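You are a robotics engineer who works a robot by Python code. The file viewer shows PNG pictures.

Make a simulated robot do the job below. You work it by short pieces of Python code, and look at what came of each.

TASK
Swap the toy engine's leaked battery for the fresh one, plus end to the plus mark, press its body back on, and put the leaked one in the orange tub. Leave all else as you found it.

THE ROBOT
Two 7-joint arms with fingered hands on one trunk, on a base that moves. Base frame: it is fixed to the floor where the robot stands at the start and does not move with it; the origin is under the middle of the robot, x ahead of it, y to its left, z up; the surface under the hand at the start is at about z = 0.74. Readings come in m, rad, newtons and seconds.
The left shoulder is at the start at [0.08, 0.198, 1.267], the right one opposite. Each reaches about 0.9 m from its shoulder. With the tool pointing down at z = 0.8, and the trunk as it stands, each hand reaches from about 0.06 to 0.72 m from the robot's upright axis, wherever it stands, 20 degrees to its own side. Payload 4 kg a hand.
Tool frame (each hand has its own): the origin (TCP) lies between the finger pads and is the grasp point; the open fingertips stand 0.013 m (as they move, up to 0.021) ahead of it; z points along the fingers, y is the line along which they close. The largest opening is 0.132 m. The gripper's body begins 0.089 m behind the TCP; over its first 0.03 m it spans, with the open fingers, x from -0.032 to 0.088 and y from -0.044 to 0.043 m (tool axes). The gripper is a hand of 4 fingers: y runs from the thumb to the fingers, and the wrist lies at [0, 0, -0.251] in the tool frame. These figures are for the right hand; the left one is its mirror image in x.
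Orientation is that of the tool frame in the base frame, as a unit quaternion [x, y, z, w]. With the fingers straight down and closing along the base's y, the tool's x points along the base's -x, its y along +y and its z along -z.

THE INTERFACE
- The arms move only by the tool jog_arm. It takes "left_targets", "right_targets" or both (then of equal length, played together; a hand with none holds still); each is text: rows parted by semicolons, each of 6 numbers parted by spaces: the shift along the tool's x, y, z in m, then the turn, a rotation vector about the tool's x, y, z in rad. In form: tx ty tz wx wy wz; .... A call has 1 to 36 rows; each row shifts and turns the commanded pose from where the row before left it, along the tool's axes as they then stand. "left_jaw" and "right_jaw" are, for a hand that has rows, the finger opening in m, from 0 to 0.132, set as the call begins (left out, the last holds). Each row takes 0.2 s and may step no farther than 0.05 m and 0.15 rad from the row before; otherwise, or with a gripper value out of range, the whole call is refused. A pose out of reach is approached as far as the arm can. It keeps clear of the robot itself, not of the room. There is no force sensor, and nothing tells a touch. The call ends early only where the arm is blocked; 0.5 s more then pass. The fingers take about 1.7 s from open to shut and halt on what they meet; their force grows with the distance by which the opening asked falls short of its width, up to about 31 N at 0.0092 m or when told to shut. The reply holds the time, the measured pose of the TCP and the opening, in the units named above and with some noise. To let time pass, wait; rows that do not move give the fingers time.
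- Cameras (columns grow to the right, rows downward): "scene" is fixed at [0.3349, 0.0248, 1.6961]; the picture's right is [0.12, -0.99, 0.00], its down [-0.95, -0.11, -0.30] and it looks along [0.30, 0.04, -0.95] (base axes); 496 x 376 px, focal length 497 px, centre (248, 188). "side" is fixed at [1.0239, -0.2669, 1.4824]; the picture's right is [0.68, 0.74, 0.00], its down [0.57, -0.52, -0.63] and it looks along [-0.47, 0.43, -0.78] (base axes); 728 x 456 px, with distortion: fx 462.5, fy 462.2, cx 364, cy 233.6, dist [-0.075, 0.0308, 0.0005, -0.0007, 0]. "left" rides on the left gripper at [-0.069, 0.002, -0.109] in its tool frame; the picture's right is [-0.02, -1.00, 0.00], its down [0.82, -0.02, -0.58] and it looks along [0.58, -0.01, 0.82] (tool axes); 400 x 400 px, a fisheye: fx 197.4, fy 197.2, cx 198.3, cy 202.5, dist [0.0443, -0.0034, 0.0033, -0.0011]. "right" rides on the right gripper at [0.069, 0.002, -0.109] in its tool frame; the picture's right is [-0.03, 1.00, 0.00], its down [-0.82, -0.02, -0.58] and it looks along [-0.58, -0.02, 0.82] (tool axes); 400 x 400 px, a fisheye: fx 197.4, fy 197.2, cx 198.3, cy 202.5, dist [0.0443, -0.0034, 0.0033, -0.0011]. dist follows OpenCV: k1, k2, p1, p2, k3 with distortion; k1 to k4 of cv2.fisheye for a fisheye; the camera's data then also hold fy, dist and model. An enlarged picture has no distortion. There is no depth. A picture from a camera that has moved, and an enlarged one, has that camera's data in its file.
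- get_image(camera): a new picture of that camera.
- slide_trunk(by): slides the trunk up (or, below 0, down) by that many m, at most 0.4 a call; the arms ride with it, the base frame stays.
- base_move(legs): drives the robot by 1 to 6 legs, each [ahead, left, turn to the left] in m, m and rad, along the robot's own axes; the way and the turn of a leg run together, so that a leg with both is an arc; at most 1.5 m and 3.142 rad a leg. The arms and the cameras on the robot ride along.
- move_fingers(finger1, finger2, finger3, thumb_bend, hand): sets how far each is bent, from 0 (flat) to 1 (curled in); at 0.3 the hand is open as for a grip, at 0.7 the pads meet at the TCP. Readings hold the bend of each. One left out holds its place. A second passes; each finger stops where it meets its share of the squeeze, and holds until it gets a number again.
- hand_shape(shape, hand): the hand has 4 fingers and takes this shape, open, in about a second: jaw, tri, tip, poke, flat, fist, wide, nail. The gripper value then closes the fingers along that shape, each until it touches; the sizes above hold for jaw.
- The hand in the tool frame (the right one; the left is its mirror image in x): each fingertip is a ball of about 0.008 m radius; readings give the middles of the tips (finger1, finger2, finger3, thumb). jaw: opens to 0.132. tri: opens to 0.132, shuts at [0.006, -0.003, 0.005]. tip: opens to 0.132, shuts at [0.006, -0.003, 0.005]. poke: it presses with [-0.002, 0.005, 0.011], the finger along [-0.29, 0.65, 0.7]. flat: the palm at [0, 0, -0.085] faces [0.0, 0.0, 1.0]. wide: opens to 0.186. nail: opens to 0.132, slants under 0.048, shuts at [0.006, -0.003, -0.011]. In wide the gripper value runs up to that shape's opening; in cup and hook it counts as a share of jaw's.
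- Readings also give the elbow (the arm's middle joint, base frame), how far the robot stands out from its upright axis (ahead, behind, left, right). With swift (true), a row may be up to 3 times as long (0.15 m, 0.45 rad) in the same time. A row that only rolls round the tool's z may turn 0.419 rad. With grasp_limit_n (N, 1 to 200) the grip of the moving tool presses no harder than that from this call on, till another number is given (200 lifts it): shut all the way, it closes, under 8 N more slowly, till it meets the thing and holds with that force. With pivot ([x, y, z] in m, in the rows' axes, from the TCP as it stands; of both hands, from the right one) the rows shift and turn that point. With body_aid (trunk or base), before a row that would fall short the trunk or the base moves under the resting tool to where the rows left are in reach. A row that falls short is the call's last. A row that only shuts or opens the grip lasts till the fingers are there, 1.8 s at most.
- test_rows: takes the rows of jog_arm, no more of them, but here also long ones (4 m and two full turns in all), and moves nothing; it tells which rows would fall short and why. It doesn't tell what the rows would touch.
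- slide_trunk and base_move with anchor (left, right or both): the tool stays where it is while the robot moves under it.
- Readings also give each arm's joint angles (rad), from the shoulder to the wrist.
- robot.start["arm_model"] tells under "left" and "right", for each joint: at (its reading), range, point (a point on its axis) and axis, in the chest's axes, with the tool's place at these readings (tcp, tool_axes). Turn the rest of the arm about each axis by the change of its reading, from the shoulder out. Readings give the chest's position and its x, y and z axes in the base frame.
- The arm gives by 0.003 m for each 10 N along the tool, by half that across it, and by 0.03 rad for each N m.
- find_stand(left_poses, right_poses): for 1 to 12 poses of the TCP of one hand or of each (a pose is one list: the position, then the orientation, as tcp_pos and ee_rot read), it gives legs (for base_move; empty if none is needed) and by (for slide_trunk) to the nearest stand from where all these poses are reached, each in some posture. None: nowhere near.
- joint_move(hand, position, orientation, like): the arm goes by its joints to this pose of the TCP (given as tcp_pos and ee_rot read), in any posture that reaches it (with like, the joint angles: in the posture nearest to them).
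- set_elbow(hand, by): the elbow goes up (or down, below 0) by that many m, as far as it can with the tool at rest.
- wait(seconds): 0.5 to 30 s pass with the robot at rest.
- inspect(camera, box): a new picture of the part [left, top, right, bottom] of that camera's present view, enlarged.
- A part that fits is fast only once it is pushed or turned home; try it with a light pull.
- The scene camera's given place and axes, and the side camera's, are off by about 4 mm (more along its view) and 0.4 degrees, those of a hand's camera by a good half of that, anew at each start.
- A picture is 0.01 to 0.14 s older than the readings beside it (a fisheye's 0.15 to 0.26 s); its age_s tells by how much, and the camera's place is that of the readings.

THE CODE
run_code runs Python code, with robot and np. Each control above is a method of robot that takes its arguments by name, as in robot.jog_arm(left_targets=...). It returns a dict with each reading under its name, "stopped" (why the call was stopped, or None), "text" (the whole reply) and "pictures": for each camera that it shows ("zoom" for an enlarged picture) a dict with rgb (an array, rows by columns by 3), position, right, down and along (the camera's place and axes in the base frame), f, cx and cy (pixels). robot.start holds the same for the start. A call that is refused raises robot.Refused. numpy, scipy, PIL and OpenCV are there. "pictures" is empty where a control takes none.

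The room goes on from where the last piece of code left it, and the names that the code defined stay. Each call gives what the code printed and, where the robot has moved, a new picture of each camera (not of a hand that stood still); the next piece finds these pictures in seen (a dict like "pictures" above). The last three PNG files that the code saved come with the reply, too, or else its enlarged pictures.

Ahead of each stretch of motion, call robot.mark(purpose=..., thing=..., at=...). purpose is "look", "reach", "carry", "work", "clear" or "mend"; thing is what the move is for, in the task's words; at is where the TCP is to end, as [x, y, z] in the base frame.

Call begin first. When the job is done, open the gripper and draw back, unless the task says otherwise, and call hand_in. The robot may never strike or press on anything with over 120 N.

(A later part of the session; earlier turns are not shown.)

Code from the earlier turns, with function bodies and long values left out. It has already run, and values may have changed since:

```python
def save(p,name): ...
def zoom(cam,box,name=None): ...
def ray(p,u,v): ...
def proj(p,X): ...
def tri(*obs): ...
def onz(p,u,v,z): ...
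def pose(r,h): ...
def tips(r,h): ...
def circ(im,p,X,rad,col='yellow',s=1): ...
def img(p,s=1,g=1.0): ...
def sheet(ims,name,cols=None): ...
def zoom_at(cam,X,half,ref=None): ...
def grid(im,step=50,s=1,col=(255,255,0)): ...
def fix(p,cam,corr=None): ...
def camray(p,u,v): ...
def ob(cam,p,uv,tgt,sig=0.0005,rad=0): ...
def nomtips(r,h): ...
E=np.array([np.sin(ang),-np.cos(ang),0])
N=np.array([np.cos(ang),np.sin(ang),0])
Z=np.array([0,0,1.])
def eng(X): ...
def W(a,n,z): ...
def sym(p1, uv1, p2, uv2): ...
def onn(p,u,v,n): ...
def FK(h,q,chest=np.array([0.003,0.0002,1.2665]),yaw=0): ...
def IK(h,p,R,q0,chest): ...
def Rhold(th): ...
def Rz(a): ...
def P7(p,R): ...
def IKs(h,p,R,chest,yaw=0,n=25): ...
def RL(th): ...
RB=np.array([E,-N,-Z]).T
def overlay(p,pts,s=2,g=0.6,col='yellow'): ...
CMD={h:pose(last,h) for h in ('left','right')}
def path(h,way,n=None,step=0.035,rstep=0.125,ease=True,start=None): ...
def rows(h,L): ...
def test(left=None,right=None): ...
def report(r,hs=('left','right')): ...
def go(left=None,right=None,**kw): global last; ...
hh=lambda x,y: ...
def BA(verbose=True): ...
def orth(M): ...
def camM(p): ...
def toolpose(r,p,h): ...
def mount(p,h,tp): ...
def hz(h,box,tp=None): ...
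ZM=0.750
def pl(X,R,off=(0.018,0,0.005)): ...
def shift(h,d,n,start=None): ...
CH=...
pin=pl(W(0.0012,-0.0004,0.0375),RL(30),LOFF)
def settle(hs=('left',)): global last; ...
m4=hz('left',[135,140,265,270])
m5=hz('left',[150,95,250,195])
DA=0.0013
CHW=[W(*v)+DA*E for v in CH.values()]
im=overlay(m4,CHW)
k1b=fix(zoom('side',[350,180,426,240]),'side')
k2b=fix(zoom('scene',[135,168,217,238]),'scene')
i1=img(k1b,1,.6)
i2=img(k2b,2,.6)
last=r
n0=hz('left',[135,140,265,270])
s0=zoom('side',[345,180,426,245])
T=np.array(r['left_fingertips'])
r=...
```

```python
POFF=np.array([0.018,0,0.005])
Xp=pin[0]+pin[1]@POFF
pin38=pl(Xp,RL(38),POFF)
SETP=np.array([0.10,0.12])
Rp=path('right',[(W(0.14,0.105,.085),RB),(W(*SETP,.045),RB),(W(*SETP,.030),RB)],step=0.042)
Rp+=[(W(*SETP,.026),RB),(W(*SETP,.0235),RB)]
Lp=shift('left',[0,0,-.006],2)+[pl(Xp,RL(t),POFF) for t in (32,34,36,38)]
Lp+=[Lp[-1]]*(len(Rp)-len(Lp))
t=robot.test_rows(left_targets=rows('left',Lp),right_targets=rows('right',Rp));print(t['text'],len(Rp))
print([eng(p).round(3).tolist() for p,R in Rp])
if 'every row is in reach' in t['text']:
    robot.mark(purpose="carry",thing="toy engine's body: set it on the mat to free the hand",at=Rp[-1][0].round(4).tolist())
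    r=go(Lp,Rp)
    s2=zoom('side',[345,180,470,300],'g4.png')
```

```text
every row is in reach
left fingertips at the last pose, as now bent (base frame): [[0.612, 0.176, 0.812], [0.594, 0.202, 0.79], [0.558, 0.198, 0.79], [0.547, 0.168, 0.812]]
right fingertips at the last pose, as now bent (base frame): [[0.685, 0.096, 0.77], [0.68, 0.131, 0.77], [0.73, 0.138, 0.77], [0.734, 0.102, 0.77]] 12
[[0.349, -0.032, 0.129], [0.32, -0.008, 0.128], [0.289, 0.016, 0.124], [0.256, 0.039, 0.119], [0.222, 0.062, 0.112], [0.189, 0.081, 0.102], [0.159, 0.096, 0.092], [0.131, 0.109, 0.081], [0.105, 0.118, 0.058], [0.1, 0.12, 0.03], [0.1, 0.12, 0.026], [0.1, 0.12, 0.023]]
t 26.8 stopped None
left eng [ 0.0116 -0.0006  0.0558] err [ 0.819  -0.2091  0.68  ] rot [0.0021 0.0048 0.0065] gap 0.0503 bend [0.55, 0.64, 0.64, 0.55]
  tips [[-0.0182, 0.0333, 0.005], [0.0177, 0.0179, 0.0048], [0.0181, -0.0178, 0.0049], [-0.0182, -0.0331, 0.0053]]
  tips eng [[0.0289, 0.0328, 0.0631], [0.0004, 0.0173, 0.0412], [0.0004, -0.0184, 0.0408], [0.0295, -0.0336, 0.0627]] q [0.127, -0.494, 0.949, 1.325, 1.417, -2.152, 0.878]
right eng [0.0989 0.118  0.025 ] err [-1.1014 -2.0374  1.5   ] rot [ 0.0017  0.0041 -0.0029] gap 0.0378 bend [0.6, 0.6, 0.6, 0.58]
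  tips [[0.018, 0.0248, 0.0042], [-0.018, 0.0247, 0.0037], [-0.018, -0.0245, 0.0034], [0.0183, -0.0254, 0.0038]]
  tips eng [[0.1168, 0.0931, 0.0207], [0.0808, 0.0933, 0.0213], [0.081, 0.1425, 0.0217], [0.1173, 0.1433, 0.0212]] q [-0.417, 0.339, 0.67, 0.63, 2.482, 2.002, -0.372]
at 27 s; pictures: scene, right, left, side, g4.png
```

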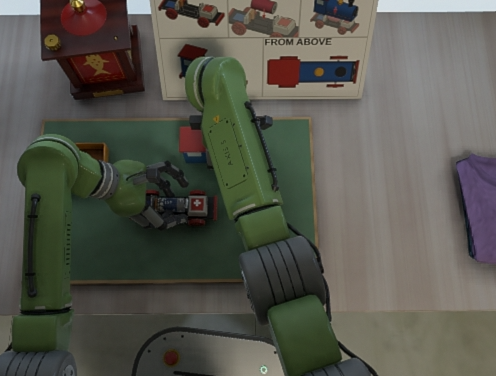

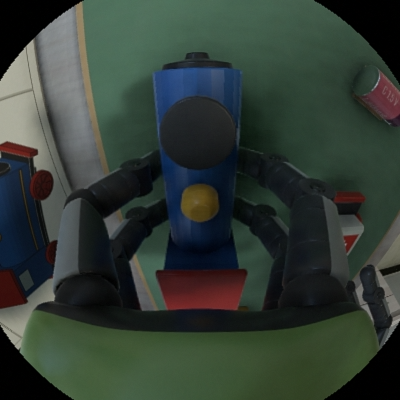

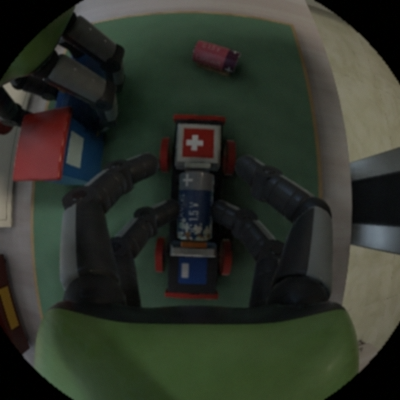

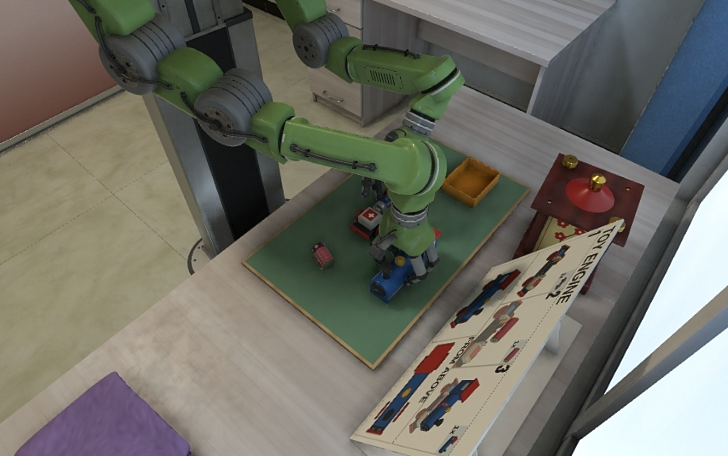

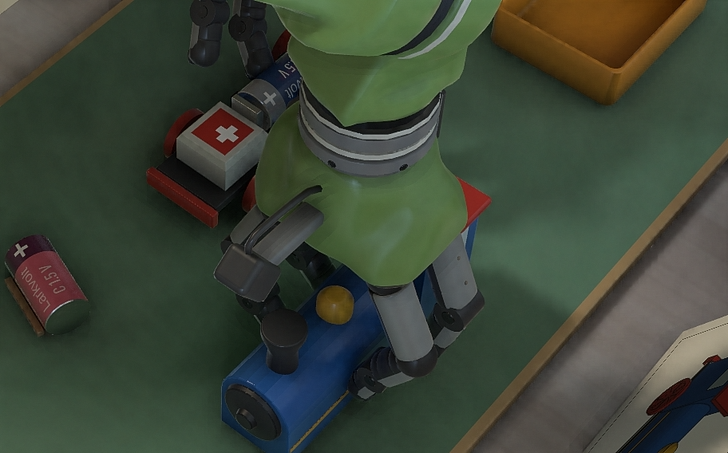

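```python
settle(('left','right'))
s3=fix(zoom('side',[362,255,438,310]),'side');s4=fix(zoom('side',[335,195,411,250]),'side')
bp=[W(0.1-0.001+0.0729+da,0.119+n,z) for da in(0,) for n in(.021,-.021) for z in(0,)]+[W(0.1-0.001+0.0535,0.119,0.078)]
sheet([grid(overlay(s3,bp),50,2),overlay(s4,CHW)],'g1.png',1)
m4=hz('left',[135,170,265,300]);m5=hz('left',[150,105,250,205]);sheet([overlay(m4,CHW),overlay(m5,CHW)],'g2.png')
```

```text
t 27.3 stopped None
left eng [ 0.0117 -0.0005  0.0558] err [ 0.9309 -0.1226  0.68  ] rot [-0.0005  0.005   0.0055] gap 0.0503 bend [0.55, 0.64, 0.64, 0.55]
  tips [[-0.0182, 0.0333, 0.005], [0.0177, 0.0179, 0.0048], [0.0181, -0.0178, 0.0049], [-0.0182, -0.0331, 0.0053]]
  tips eng [[0.029, 0.0329, 0.063], [0.0006, 0.0173, 0.0412], [0.0005, -0.0184, 0.0409], [0.0296, -0.0335, 0.0628]] q [0.127, -0.494, 0.949, 1.325, 1.417, -2.152, 0.878]
right eng [0.0991 0.1181 0.0252] err [-0.8776 -1.8645  1.7   ] rot [ 0.0004  0.0056 -0.0029] gap 0.0378 bend [0.6, 0.6, 0.6, 0.58]
  tips [[0.018, 0.0248, 0.0042], [-0.018, 0.0247, 0.0037], [-0.018, -0.0245, 0.0034], [0.0183, -0.0254, 0.0038]]
  tips eng [[0.117, 0.0933, 0.0209], [0.081, 0.0935, 0.0216], [0.0812, 0.1427, 0.0219], [0.1175, 0.1435, 0.0213]] q [-0.415, 0.337, 0.672, 0.632, 2.484, 2.002, -0.374]
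at 27 s; pictures: scene, side, g1.png, g2.png
```

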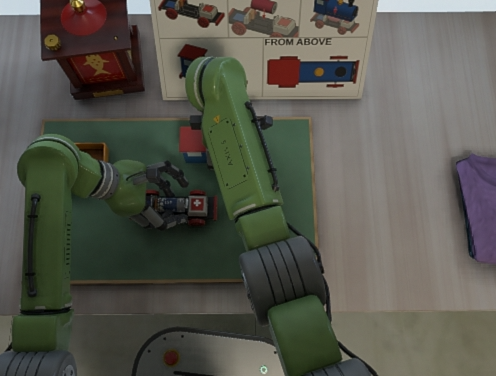

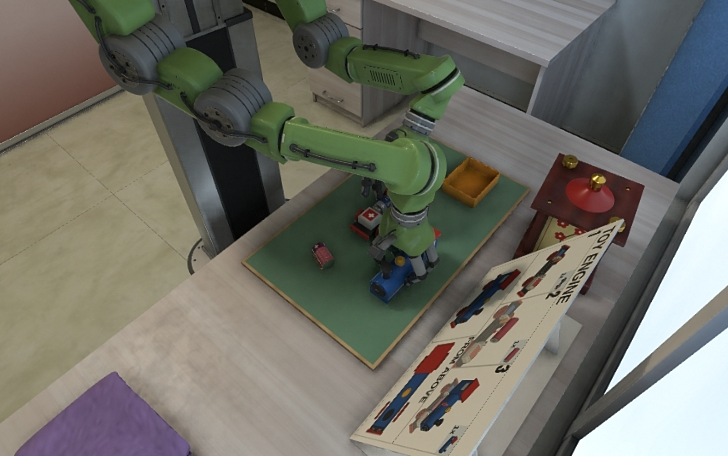

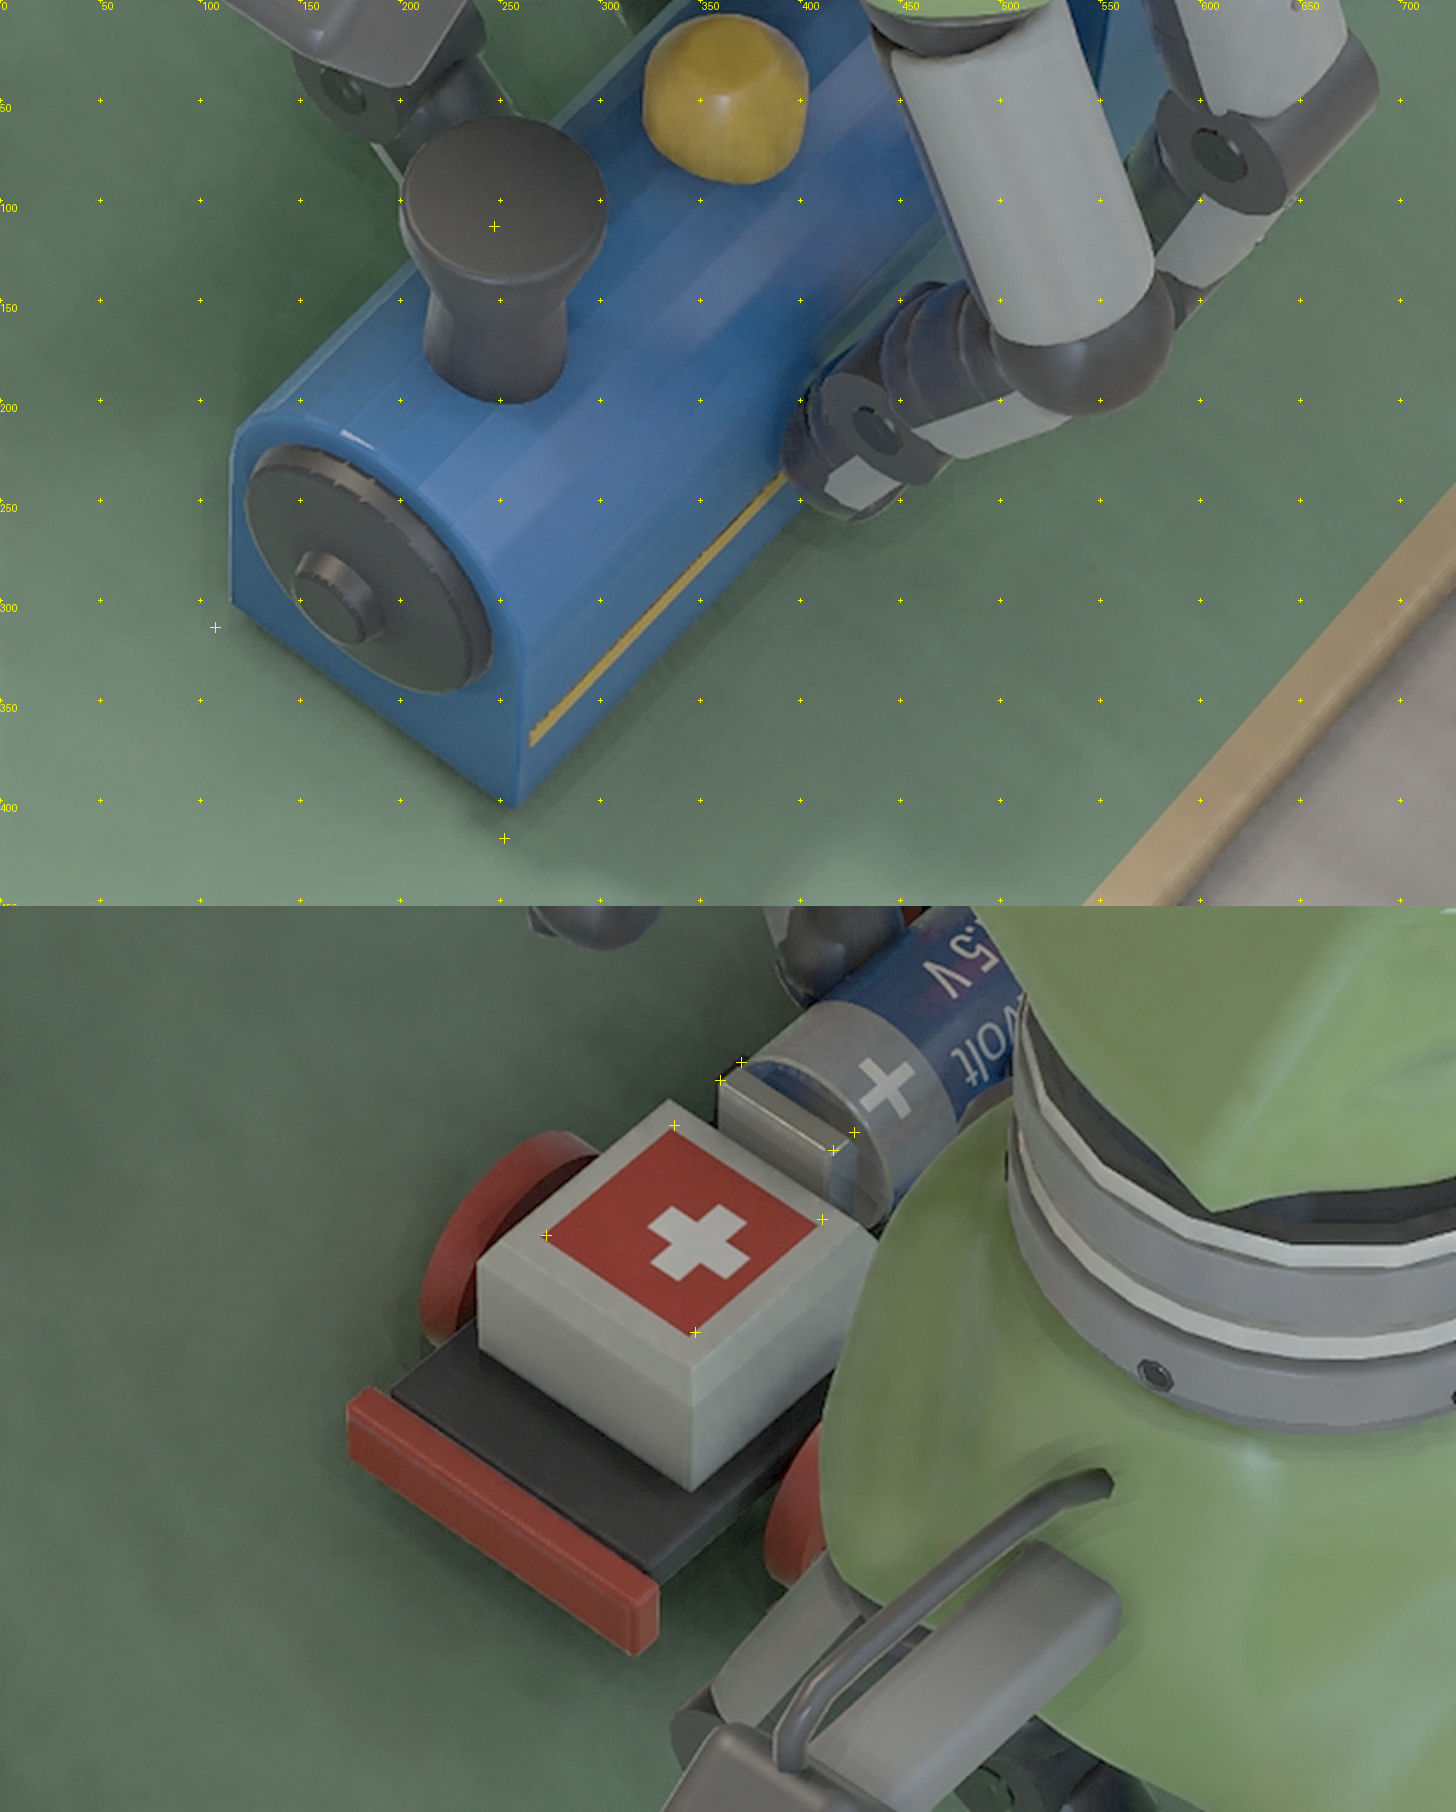

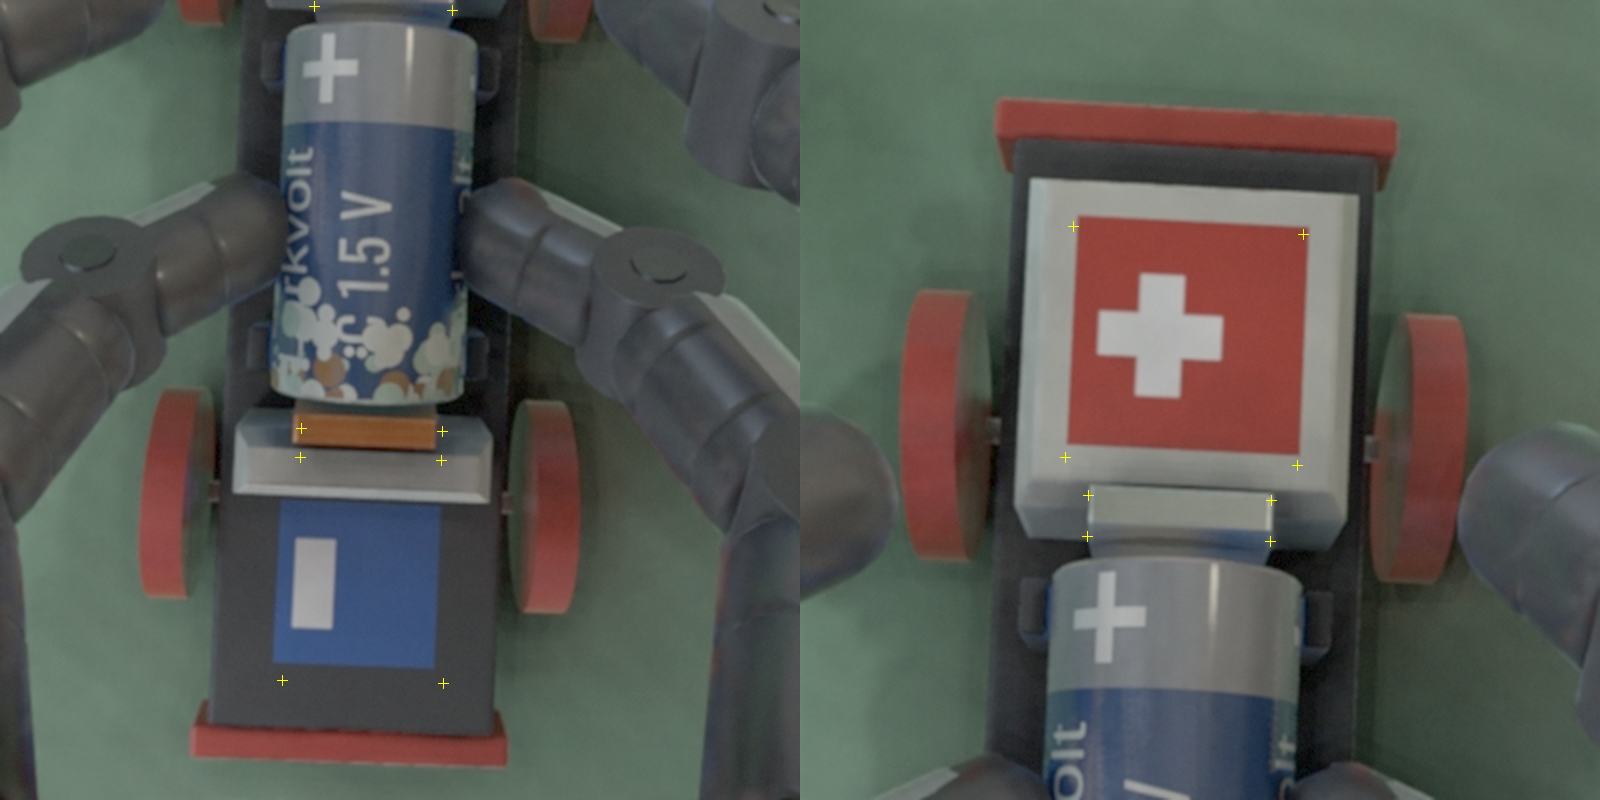

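```python
bf=[eng(onz(m5,*hh(*q),ZM+.0235)) for q in ((997,101),(1397,121),(997,139),(1396,159))];print(bf)
bf2=[eng(onz(s4,x/2,(y-906)/2,ZM+.0235)) for x,y in ((347,1407),(368,1388),(636,1609),(659,1589))];print(bf2)
ab=(np.mean(bf,0)+np.mean(bf2,0))/2;print(ab)
def RR(th):  # right hand, wrist leaning to the front by th
    th=np.radians(th);return np.array([E*np.cos(th)-Z*np.sin(th),-N,-E*np.sin(th)-Z*np.cos(th)]).T
holdR=pl(W(ab[0]+.0005,ab[1]+.001,0.0175),RR(6),(0.018,0,0.004))
r=go(None,shift('right',[0,0,-.0025],1))
SETPOSE=CMD['right'];SETREAD=last
Rp=shift('right',[0,0,.001],1)
Rp+=path('right',[(W(.10,.119,.07),RB),(W(.098,.10,.103),RR(1)),(W(.09,.03,.098),RR(4)),(holdR[0]+.016*E+.04*Z,RR(6)),(holdR[0]+.003*E+.01*Z,RR(6))],start=Rp[-1],step=0.033)+[holdR]
t=robot.test_rows(right_targets=rows('right',Rp));print(t['text'],len(Rp))
print([eng(p).round(3).tolist() for p,R in Rp])
```

```text
[array([0.0863, 0.0218, 0.0235]), array([ 0.0855, -0.0252,  0.0235]), array([0.0818, 0.0217, 0.0235]), array([ 0.081 , -0.0252,  0.0235])]
[array([ 0.086 , -0.0247,  0.0235]), array([ 0.0821, -0.0248,  0.0235]), array([0.0872, 0.0226, 0.0235]), array([0.083 , 0.0227, 0.0235])]
[ 0.0841 -0.0014  0.0235]
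t 28.6 stopped None
left eng [ 0.0116 -0.0006  0.0558] err [ 0.819  -0.2091  0.68  ] rot [0.0004 0.0049 0.0029] gap 0.0503 bend [0.55, 0.64, 0.64, 0.55]
  tips [[-0.0182, 0.0333, 0.005], [0.0177, 0.0179, 0.0048], [0.0181, -0.0178, 0.0049], [-0.0182, -0.0331, 0.0053]]
  tips eng [[0.029, 0.0327, 0.063], [0.0005, 0.0173, 0.0412], [0.0004, -0.0184, 0.0408], [0.0294, -0.0337, 0.0627]] q [0.127, -0.494, 0.949, 1.325, 1.417, -2.152, 0.878]
right eng [0.0974 0.1206 0.022 ] err [-2.5819  0.5718  1.    ] rot [ 0.0004  0.0056 -0.0029] gap 0.0378 bend [0.6, 0.6, 0.6, 0.58]
  tips [[0.018, 0.0248, 0.0042], [-0.018, 0.0247, 0.0037], [-0.018, -0.0245, 0.0034], [0.0183, -0.0254, 0.0038]]
  tips eng [[0.1153, 0.0957, 0.0177], [0.0793, 0.0959, 0.0184], [0.0795, 0.1451, 0.0187], [0.1158, 0.1459, 0.0181]] q [-0.415, 0.342, 0.66, 0.628, 2.489, 1.99, -0.367]
every row is in reach
right fingertips at the last pose, as now bent (base frame): [[0.561, 0.113, 0.768], [0.556, 0.149, 0.772], [0.606, 0.155, 0.772], [0.611, 0.12, 0.768]] 11
[[0.1, 0.12, 0.022], [0.1, 0.12, 0.045], [0.1, 0.119, 0.068], [0.099, 0.109, 0.097], [0.097, 0.086, 0.103], [0.093, 0.053, 0.101], [0.089, 0.025, 0.096], [0.085, 0.004, 0.075], [0.08, -0.001, 0.054], [0.07, -0.0, 0.033], [0.067, -0.0, 0.023]]
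at 29 s; pictures: scene, side
```

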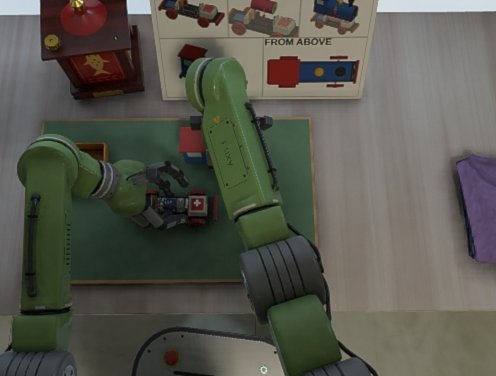

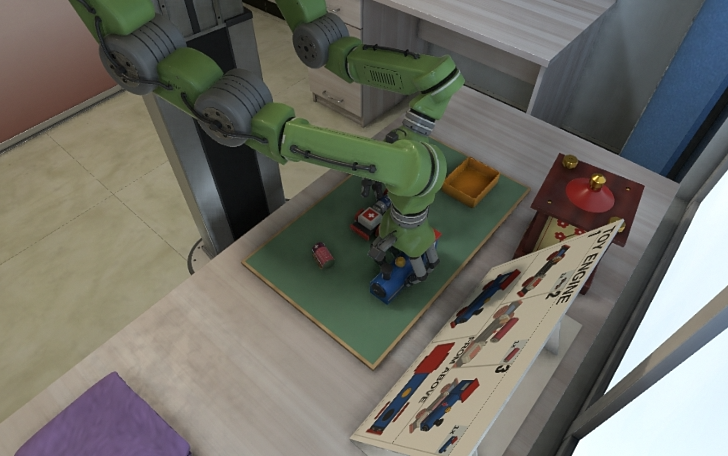

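```python
Rp[0]=CMD['right']
robot.mark(purpose="reach",thing="toy engine's chassis: hold it down at the front",at=holdR[0].round(4).tolist())
r=go(None,Rp,right_jaw=0.084)
settle(('left','right'))
s4=fix(zoom('side',[335,195,411,250]),'side');q1=hz('right',[115,95,285,265]);m5=hz('left',[125,85,275,235])
sheet([img(s4,1,.6),img(q1,1,.6),img(m5,1,.6)],'g1.png')
```

```text
t 32.5 stopped None
left eng [ 0.0117 -0.0005  0.0558] err [ 0.9309 -0.1226  0.68  ] rot [0.0026 0.0052 0.005 ] gap 0.0503 bend [0.55, 0.64, 0.64, 0.55]
  tips [[-0.0182, 0.0333, 0.005], [0.0177, 0.0179, 0.0048], [0.0181, -0.0178, 0.0049], [-0.0182, -0.0331, 0.0053]]
  tips eng [[0.029, 0.0328, 0.0631], [0.0006, 0.0174, 0.0412], [0.0005, -0.0183, 0.0408], [0.0295, -0.0336, 0.0626]] q [0.127, -0.501, 0.969, 1.309, 1.412, -2.147, 0.871]
right eng [ 0.0659 -0.0014  0.0242] err [-1.2641 -1.0155  0.8404] rot [-0.0004  0.0017 -0.0012] gap 0.0812 bend [0.45, 0.45, 0.45, 0.46]
  tips [[0.0179, 0.05, 0.0056], [-0.0179, 0.0501, 0.0047], [-0.0186, -0.05, 0.005], [0.0174, -0.0498, 0.005]]
  tips eng [[0.083, -0.0514, 0.0167], [0.0475, -0.0515, 0.0214], [0.0469, 0.0486, 0.0212], [0.0827, 0.0484, 0.0174]] q [-0.517, -0.178, 0.901, 1.07, 2.478, 2.18, -0.353]
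t 33.0 stopped None
left eng [ 0.0116 -0.0005  0.0558] err [ 0.8318 -0.1099  0.68  ] rot [0.0026 0.0052 0.005 ] gap 0.0503 bend [0.55, 0.64, 0.64, 0.55]
  tips [[-0.0182, 0.0333, 0.005], [0.0177, 0.0179, 0.0048], [0.0181, -0.0178, 0.0049], [-0.0182, -0.0331, 0.0053]]
  tips eng [[0.0289, 0.0329, 0.0631], [0.0005, 0.0174, 0.0412], [0.0004, -0.0183, 0.0408], [0.0294, -0.0335, 0.0626]] q [0.127, -0.501, 0.969, 1.309, 1.412, -2.147, 0.871]
right eng [ 0.066  -0.0013  0.0245] err [-1.1522 -0.929   1.1404] rot [-0.0002  0.0045 -0.0012] gap 0.0812 bend [0.45, 0.45, 0.45, 0.46]
  tips [[0.0179, 0.05, 0.0056], [-0.0179, 0.0501, 0.0047], [-0.0186, -0.05, 0.005], [0.0174, -0.0498, 0.005]]
  tips eng [[0.0831, -0.0513, 0.017], [0.0476, -0.0514, 0.0218], [0.047, 0.0487, 0.0215], [0.0828, 0.0485, 0.0176]] q [-0.517, -0.18, 0.902, 1.073, 2.478, 2.18, -0.353]
at 33 s; pictures: scene, right, side
```

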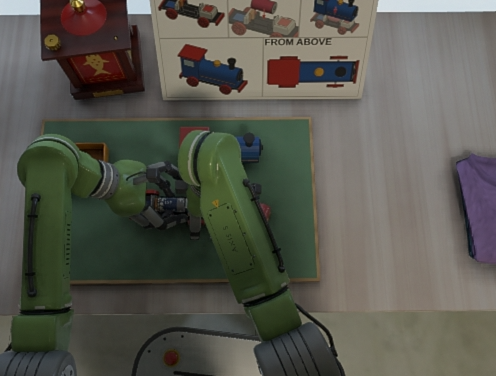

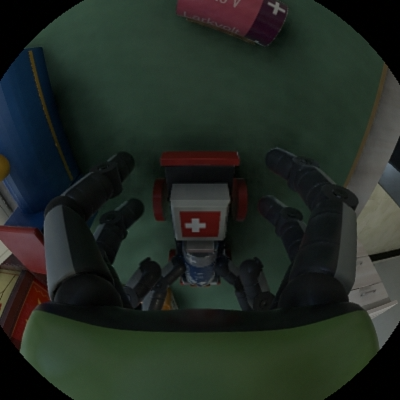

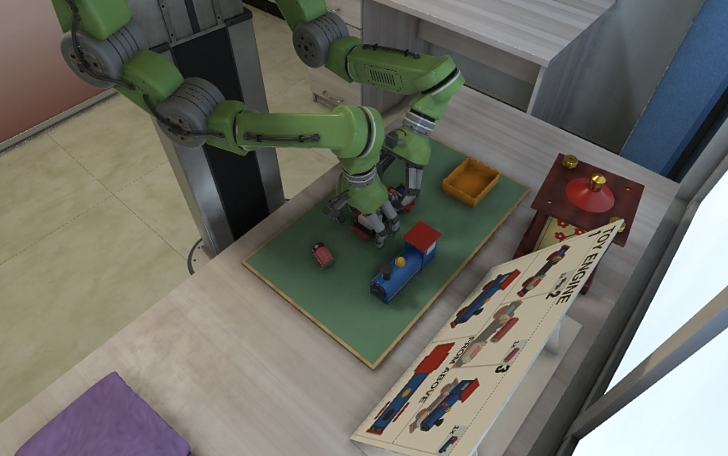

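```python
S5=last
q1=hz('right',[115,115,285,265]);q2=hz('right',[170,0,295,70])
T=tips(last,'right');p_,R_=pose(last,'right')
mid=[(T[0]+T[3])/2+k*N for k in(-.025,.025)]+[(T[1]+T[2])/2+k*N for k in(-.032,.032)]
sheet([overlay(q1,mid),grid(img(q2,2,.6),50,2)],'h1.png')
print([eng(onz(q1,u,v,ZM+.0235)) for u,v in [(200,100)]])
```

```text
[array([ 0.0977, -0.0013,  0.0235])]
at 33 s; pictures: h1.png
```

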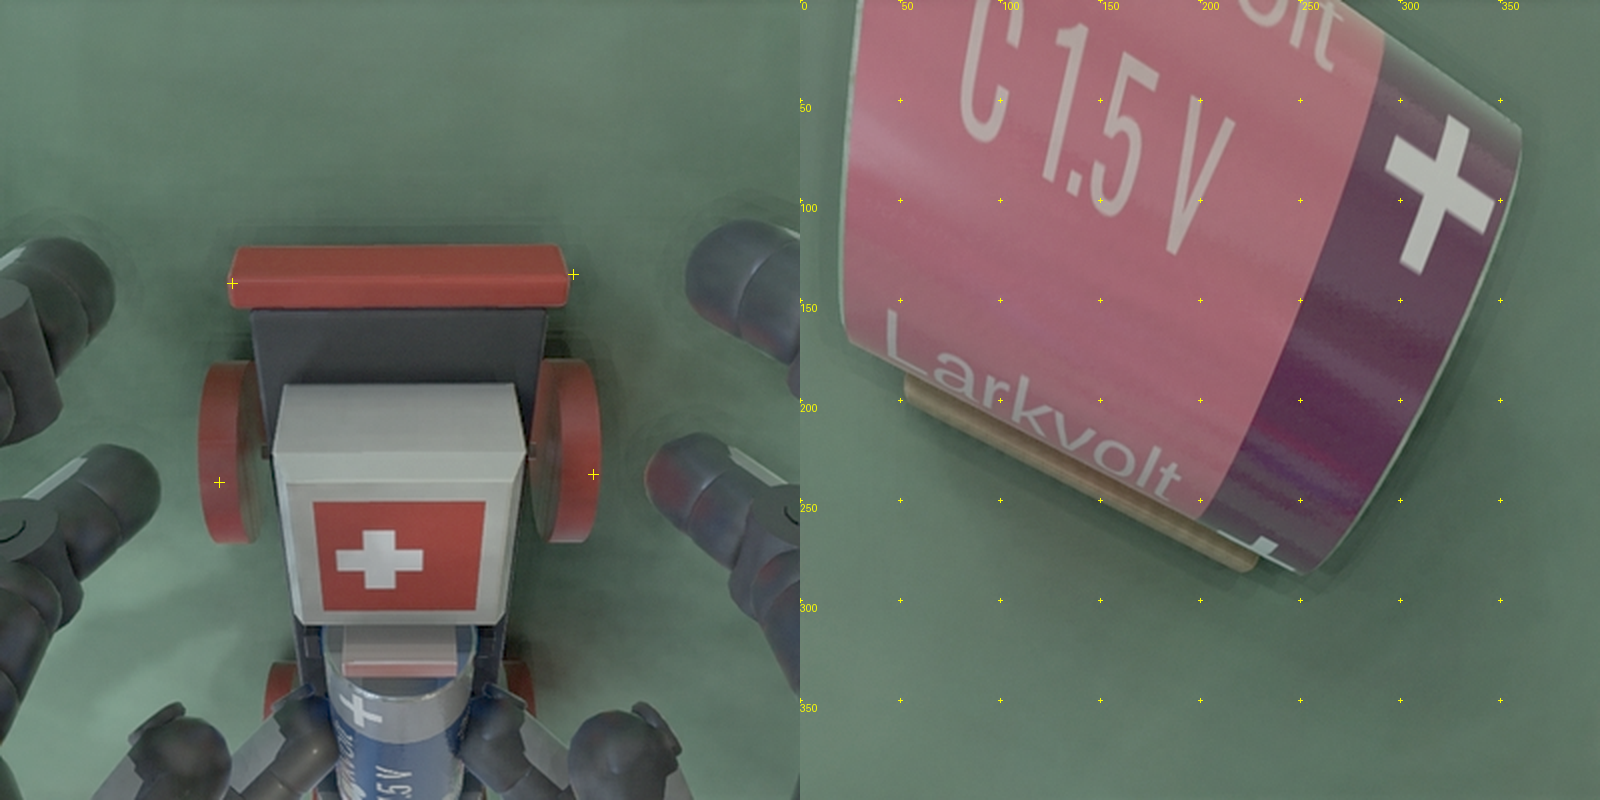

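```python
r=go(None,[CMD['right']],right_jaw=0.0)
q3=hz('right',[115,115,285,265]);s5=zoom('side',[335,180,431,250])
sheet([img(q3,2,.6),img(s5,1,.6)],'h2.png')
```

```text
t 35.2 stopped None
left eng [ 0.0117 -0.0004  0.0559] err [ 0.8445 -0.0107  0.78  ] rot [0.0004 0.0049 0.0029] gap 0.0503 bend [0.55, 0.64, 0.64, 0.55]
  tips [[-0.0182, 0.0333, 0.005], [0.0177, 0.0179, 0.0048], [0.0181, -0.0178, 0.0049], [-0.0182, -0.0331, 0.0053]]
  tips eng [[0.029, 0.0329, 0.0631], [0.0005, 0.0175, 0.0413], [0.0004, -0.0182, 0.0409], [0.0294, -0.0335, 0.0628]] q [0.127, -0.503, 0.97, 1.309, 1.414, -2.147, 0.871]
right eng [ 0.0659 -0.0015  0.0241] err [-1.2768 -1.1147  0.7404] rot [-0.0004  0.0016 -0.0027] gap 0.0482 bend [0.58, 0.54, 0.53, 0.56]
  tips [[0.0179, 0.0281, 0.0051], [-0.0185, 0.0344, 0.004], [-0.018, -0.0372, 0.0048], [0.0175, -0.0291, 0.0037]]
  tips eng [[0.083, -0.0297, 0.0171], [0.0469, -0.0359, 0.0221], [0.0475, 0.0357, 0.0212], [0.0829, 0.0275, 0.0186]] q [-0.518, -0.182, 0.901, 1.073, 2.478, 2.178, -0.351]
at 35 s; pictures: scene, right, side, h2.png
```

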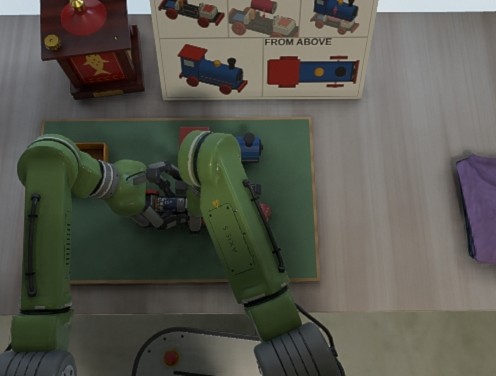

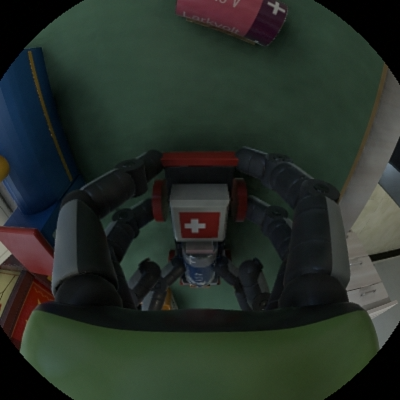

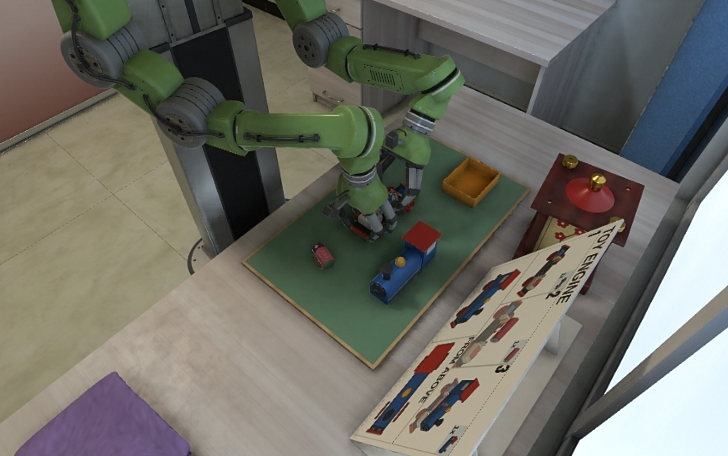

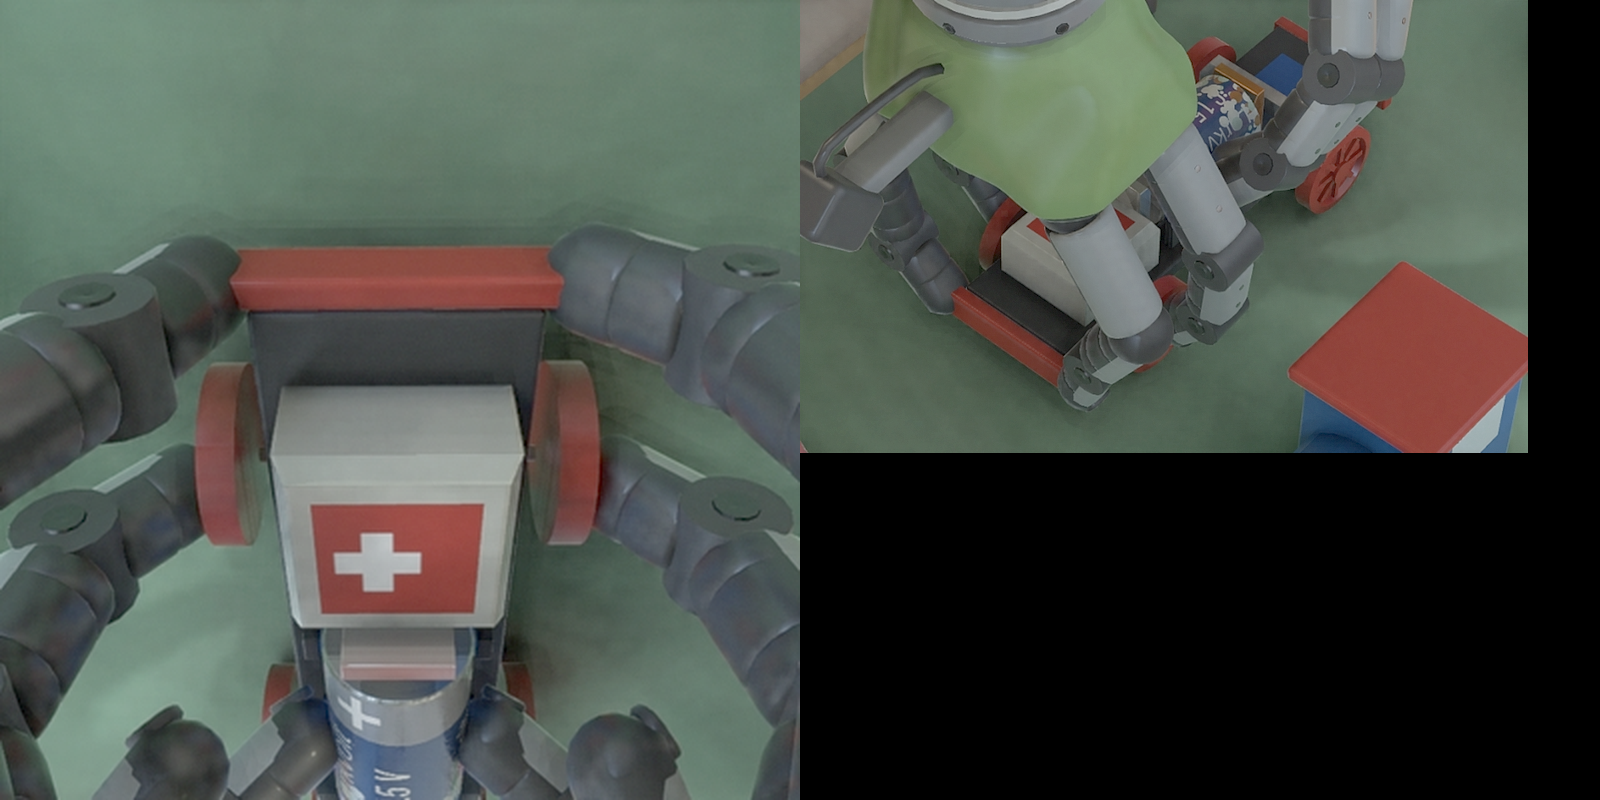

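```python
robot.mark(purpose="work",thing="leaked battery: pull it out of the cradle",at=(CMD['left'][0]+[0,0,.012]).round(4).tolist())
r=go(shift('left',[0,0,.012],4),None)
q4=hz('right',[140,190,260,310]);s6=zoom('side',[335,180,431,250]);n2=hz('left',[135,150,265,280])
sheet([img(q4,1,.6),img(s6,1,.6),img(n2,1,.6)],'h3.png')
```

```text
t 36.5 stopped None
left eng [0.01   0.001  0.0683] err [-0.7885  1.4082  1.18  ] rot [0.0002 0.0022 0.0028] gap 0.0503 bend [0.55, 0.67, 0.67, 0.55]
  tips [[-0.0182, 0.0333, 0.005], [0.0177, 0.013, 0.0035], [0.0179, -0.0126, 0.003], [-0.0182, -0.0331, 0.0053]]
  tips eng [[0.0274, 0.0344, 0.0755], [-0.0018, 0.014, 0.0547], [-0.0022, -0.0116, 0.0549], [0.0277, -0.032, 0.0753]] q [0.131, -0.517, 1.005, 1.312, 1.438, -2.18, 0.906]
right eng [ 0.0659 -0.0016  0.0241] err [-1.1904 -1.2266  0.7404] rot [-0.0004  0.0016 -0.0027] gap 0.0483 bend [0.58, 0.54, 0.53, 0.56]
  tips [[0.018, 0.0283, 0.005], [-0.0185, 0.0344, 0.004], [-0.018, -0.0372, 0.0048], [0.0192, -0.0283, 0.0039]]
  tips eng [[0.0832, -0.03, 0.0172], [0.047, -0.036, 0.0221], [0.0476, 0.0356, 0.0212], [0.0847, 0.0266, 0.0182]] q [-0.517, -0.182, 0.902, 1.075, 2.48, 2.18, -0.351]
at 36 s; pictures: scene, left, side
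```

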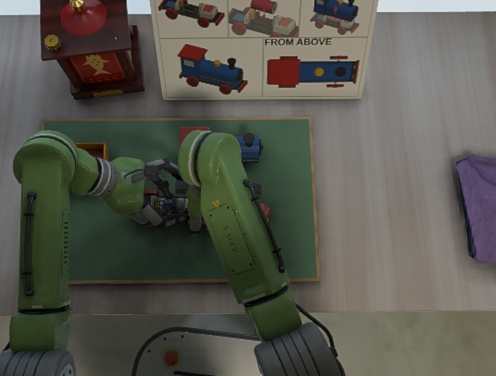

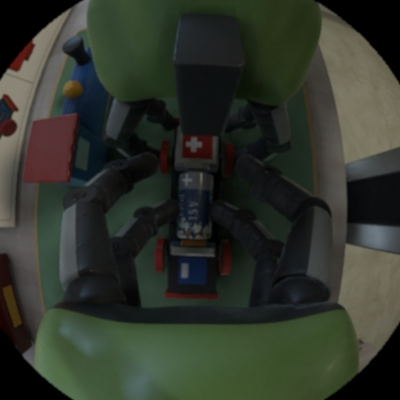

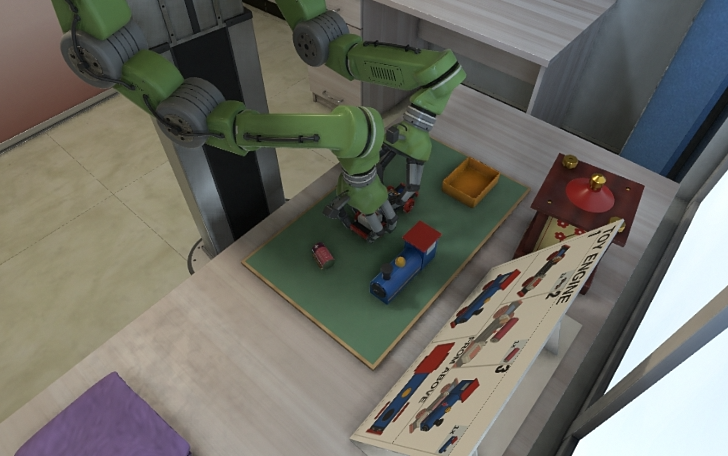

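```python
settle(('left','right'))
q4=hz('right',[140,190,260,310]);s6=zoom('side',[365,175,431,225]);n2=hz('left',[135,150,265,280])
sheet([img(q4,2,.6),img(n2,2,.6),img(s6,1,.6)],'h4.png',2)
```

```text
t 37.0 stopped None
left eng [0.0099 0.0008 0.0684] err [-0.9131  1.2226  1.28  ] rot [0.0002 0.0022 0.0028] gap 0.0503 bend [0.55, 0.67, 0.68, 0.55]
  tips [[-0.0182, 0.0333, 0.005], [0.0177, 0.013, 0.0035], [0.0179, -0.0126, 0.003], [-0.0182, -0.0331, 0.0053]]
  tips eng [[0.0272, 0.0342, 0.0756], [-0.002, 0.0138, 0.0548], [-0.0024, -0.0118, 0.055], [0.0276, -0.0322, 0.0754]] q [0.129, -0.517, 1.005, 1.312, 1.438, -2.18, 0.908]
right eng [ 0.0659 -0.0018  0.0241] err [-1.2158 -1.425   0.7404] rot [-0.0004  0.0016 -0.0027] gap 0.0482 bend [0.58, 0.54, 0.53, 0.56]
  tips [[0.018, 0.0283, 0.005], [-0.0185, 0.0344, 0.004], [-0.018, -0.0372, 0.0048], [0.0192, -0.0283, 0.0039]]
  tips eng [[0.0832, -0.0302, 0.0172], [0.047, -0.0362, 0.0221], [0.0476, 0.0354, 0.0212], [0.0847, 0.0264, 0.0182]] q [-0.518, -0.182, 0.902, 1.073, 2.478, 2.18, -0.351]
at 37 s; pictures: scene, side, h4.png
```

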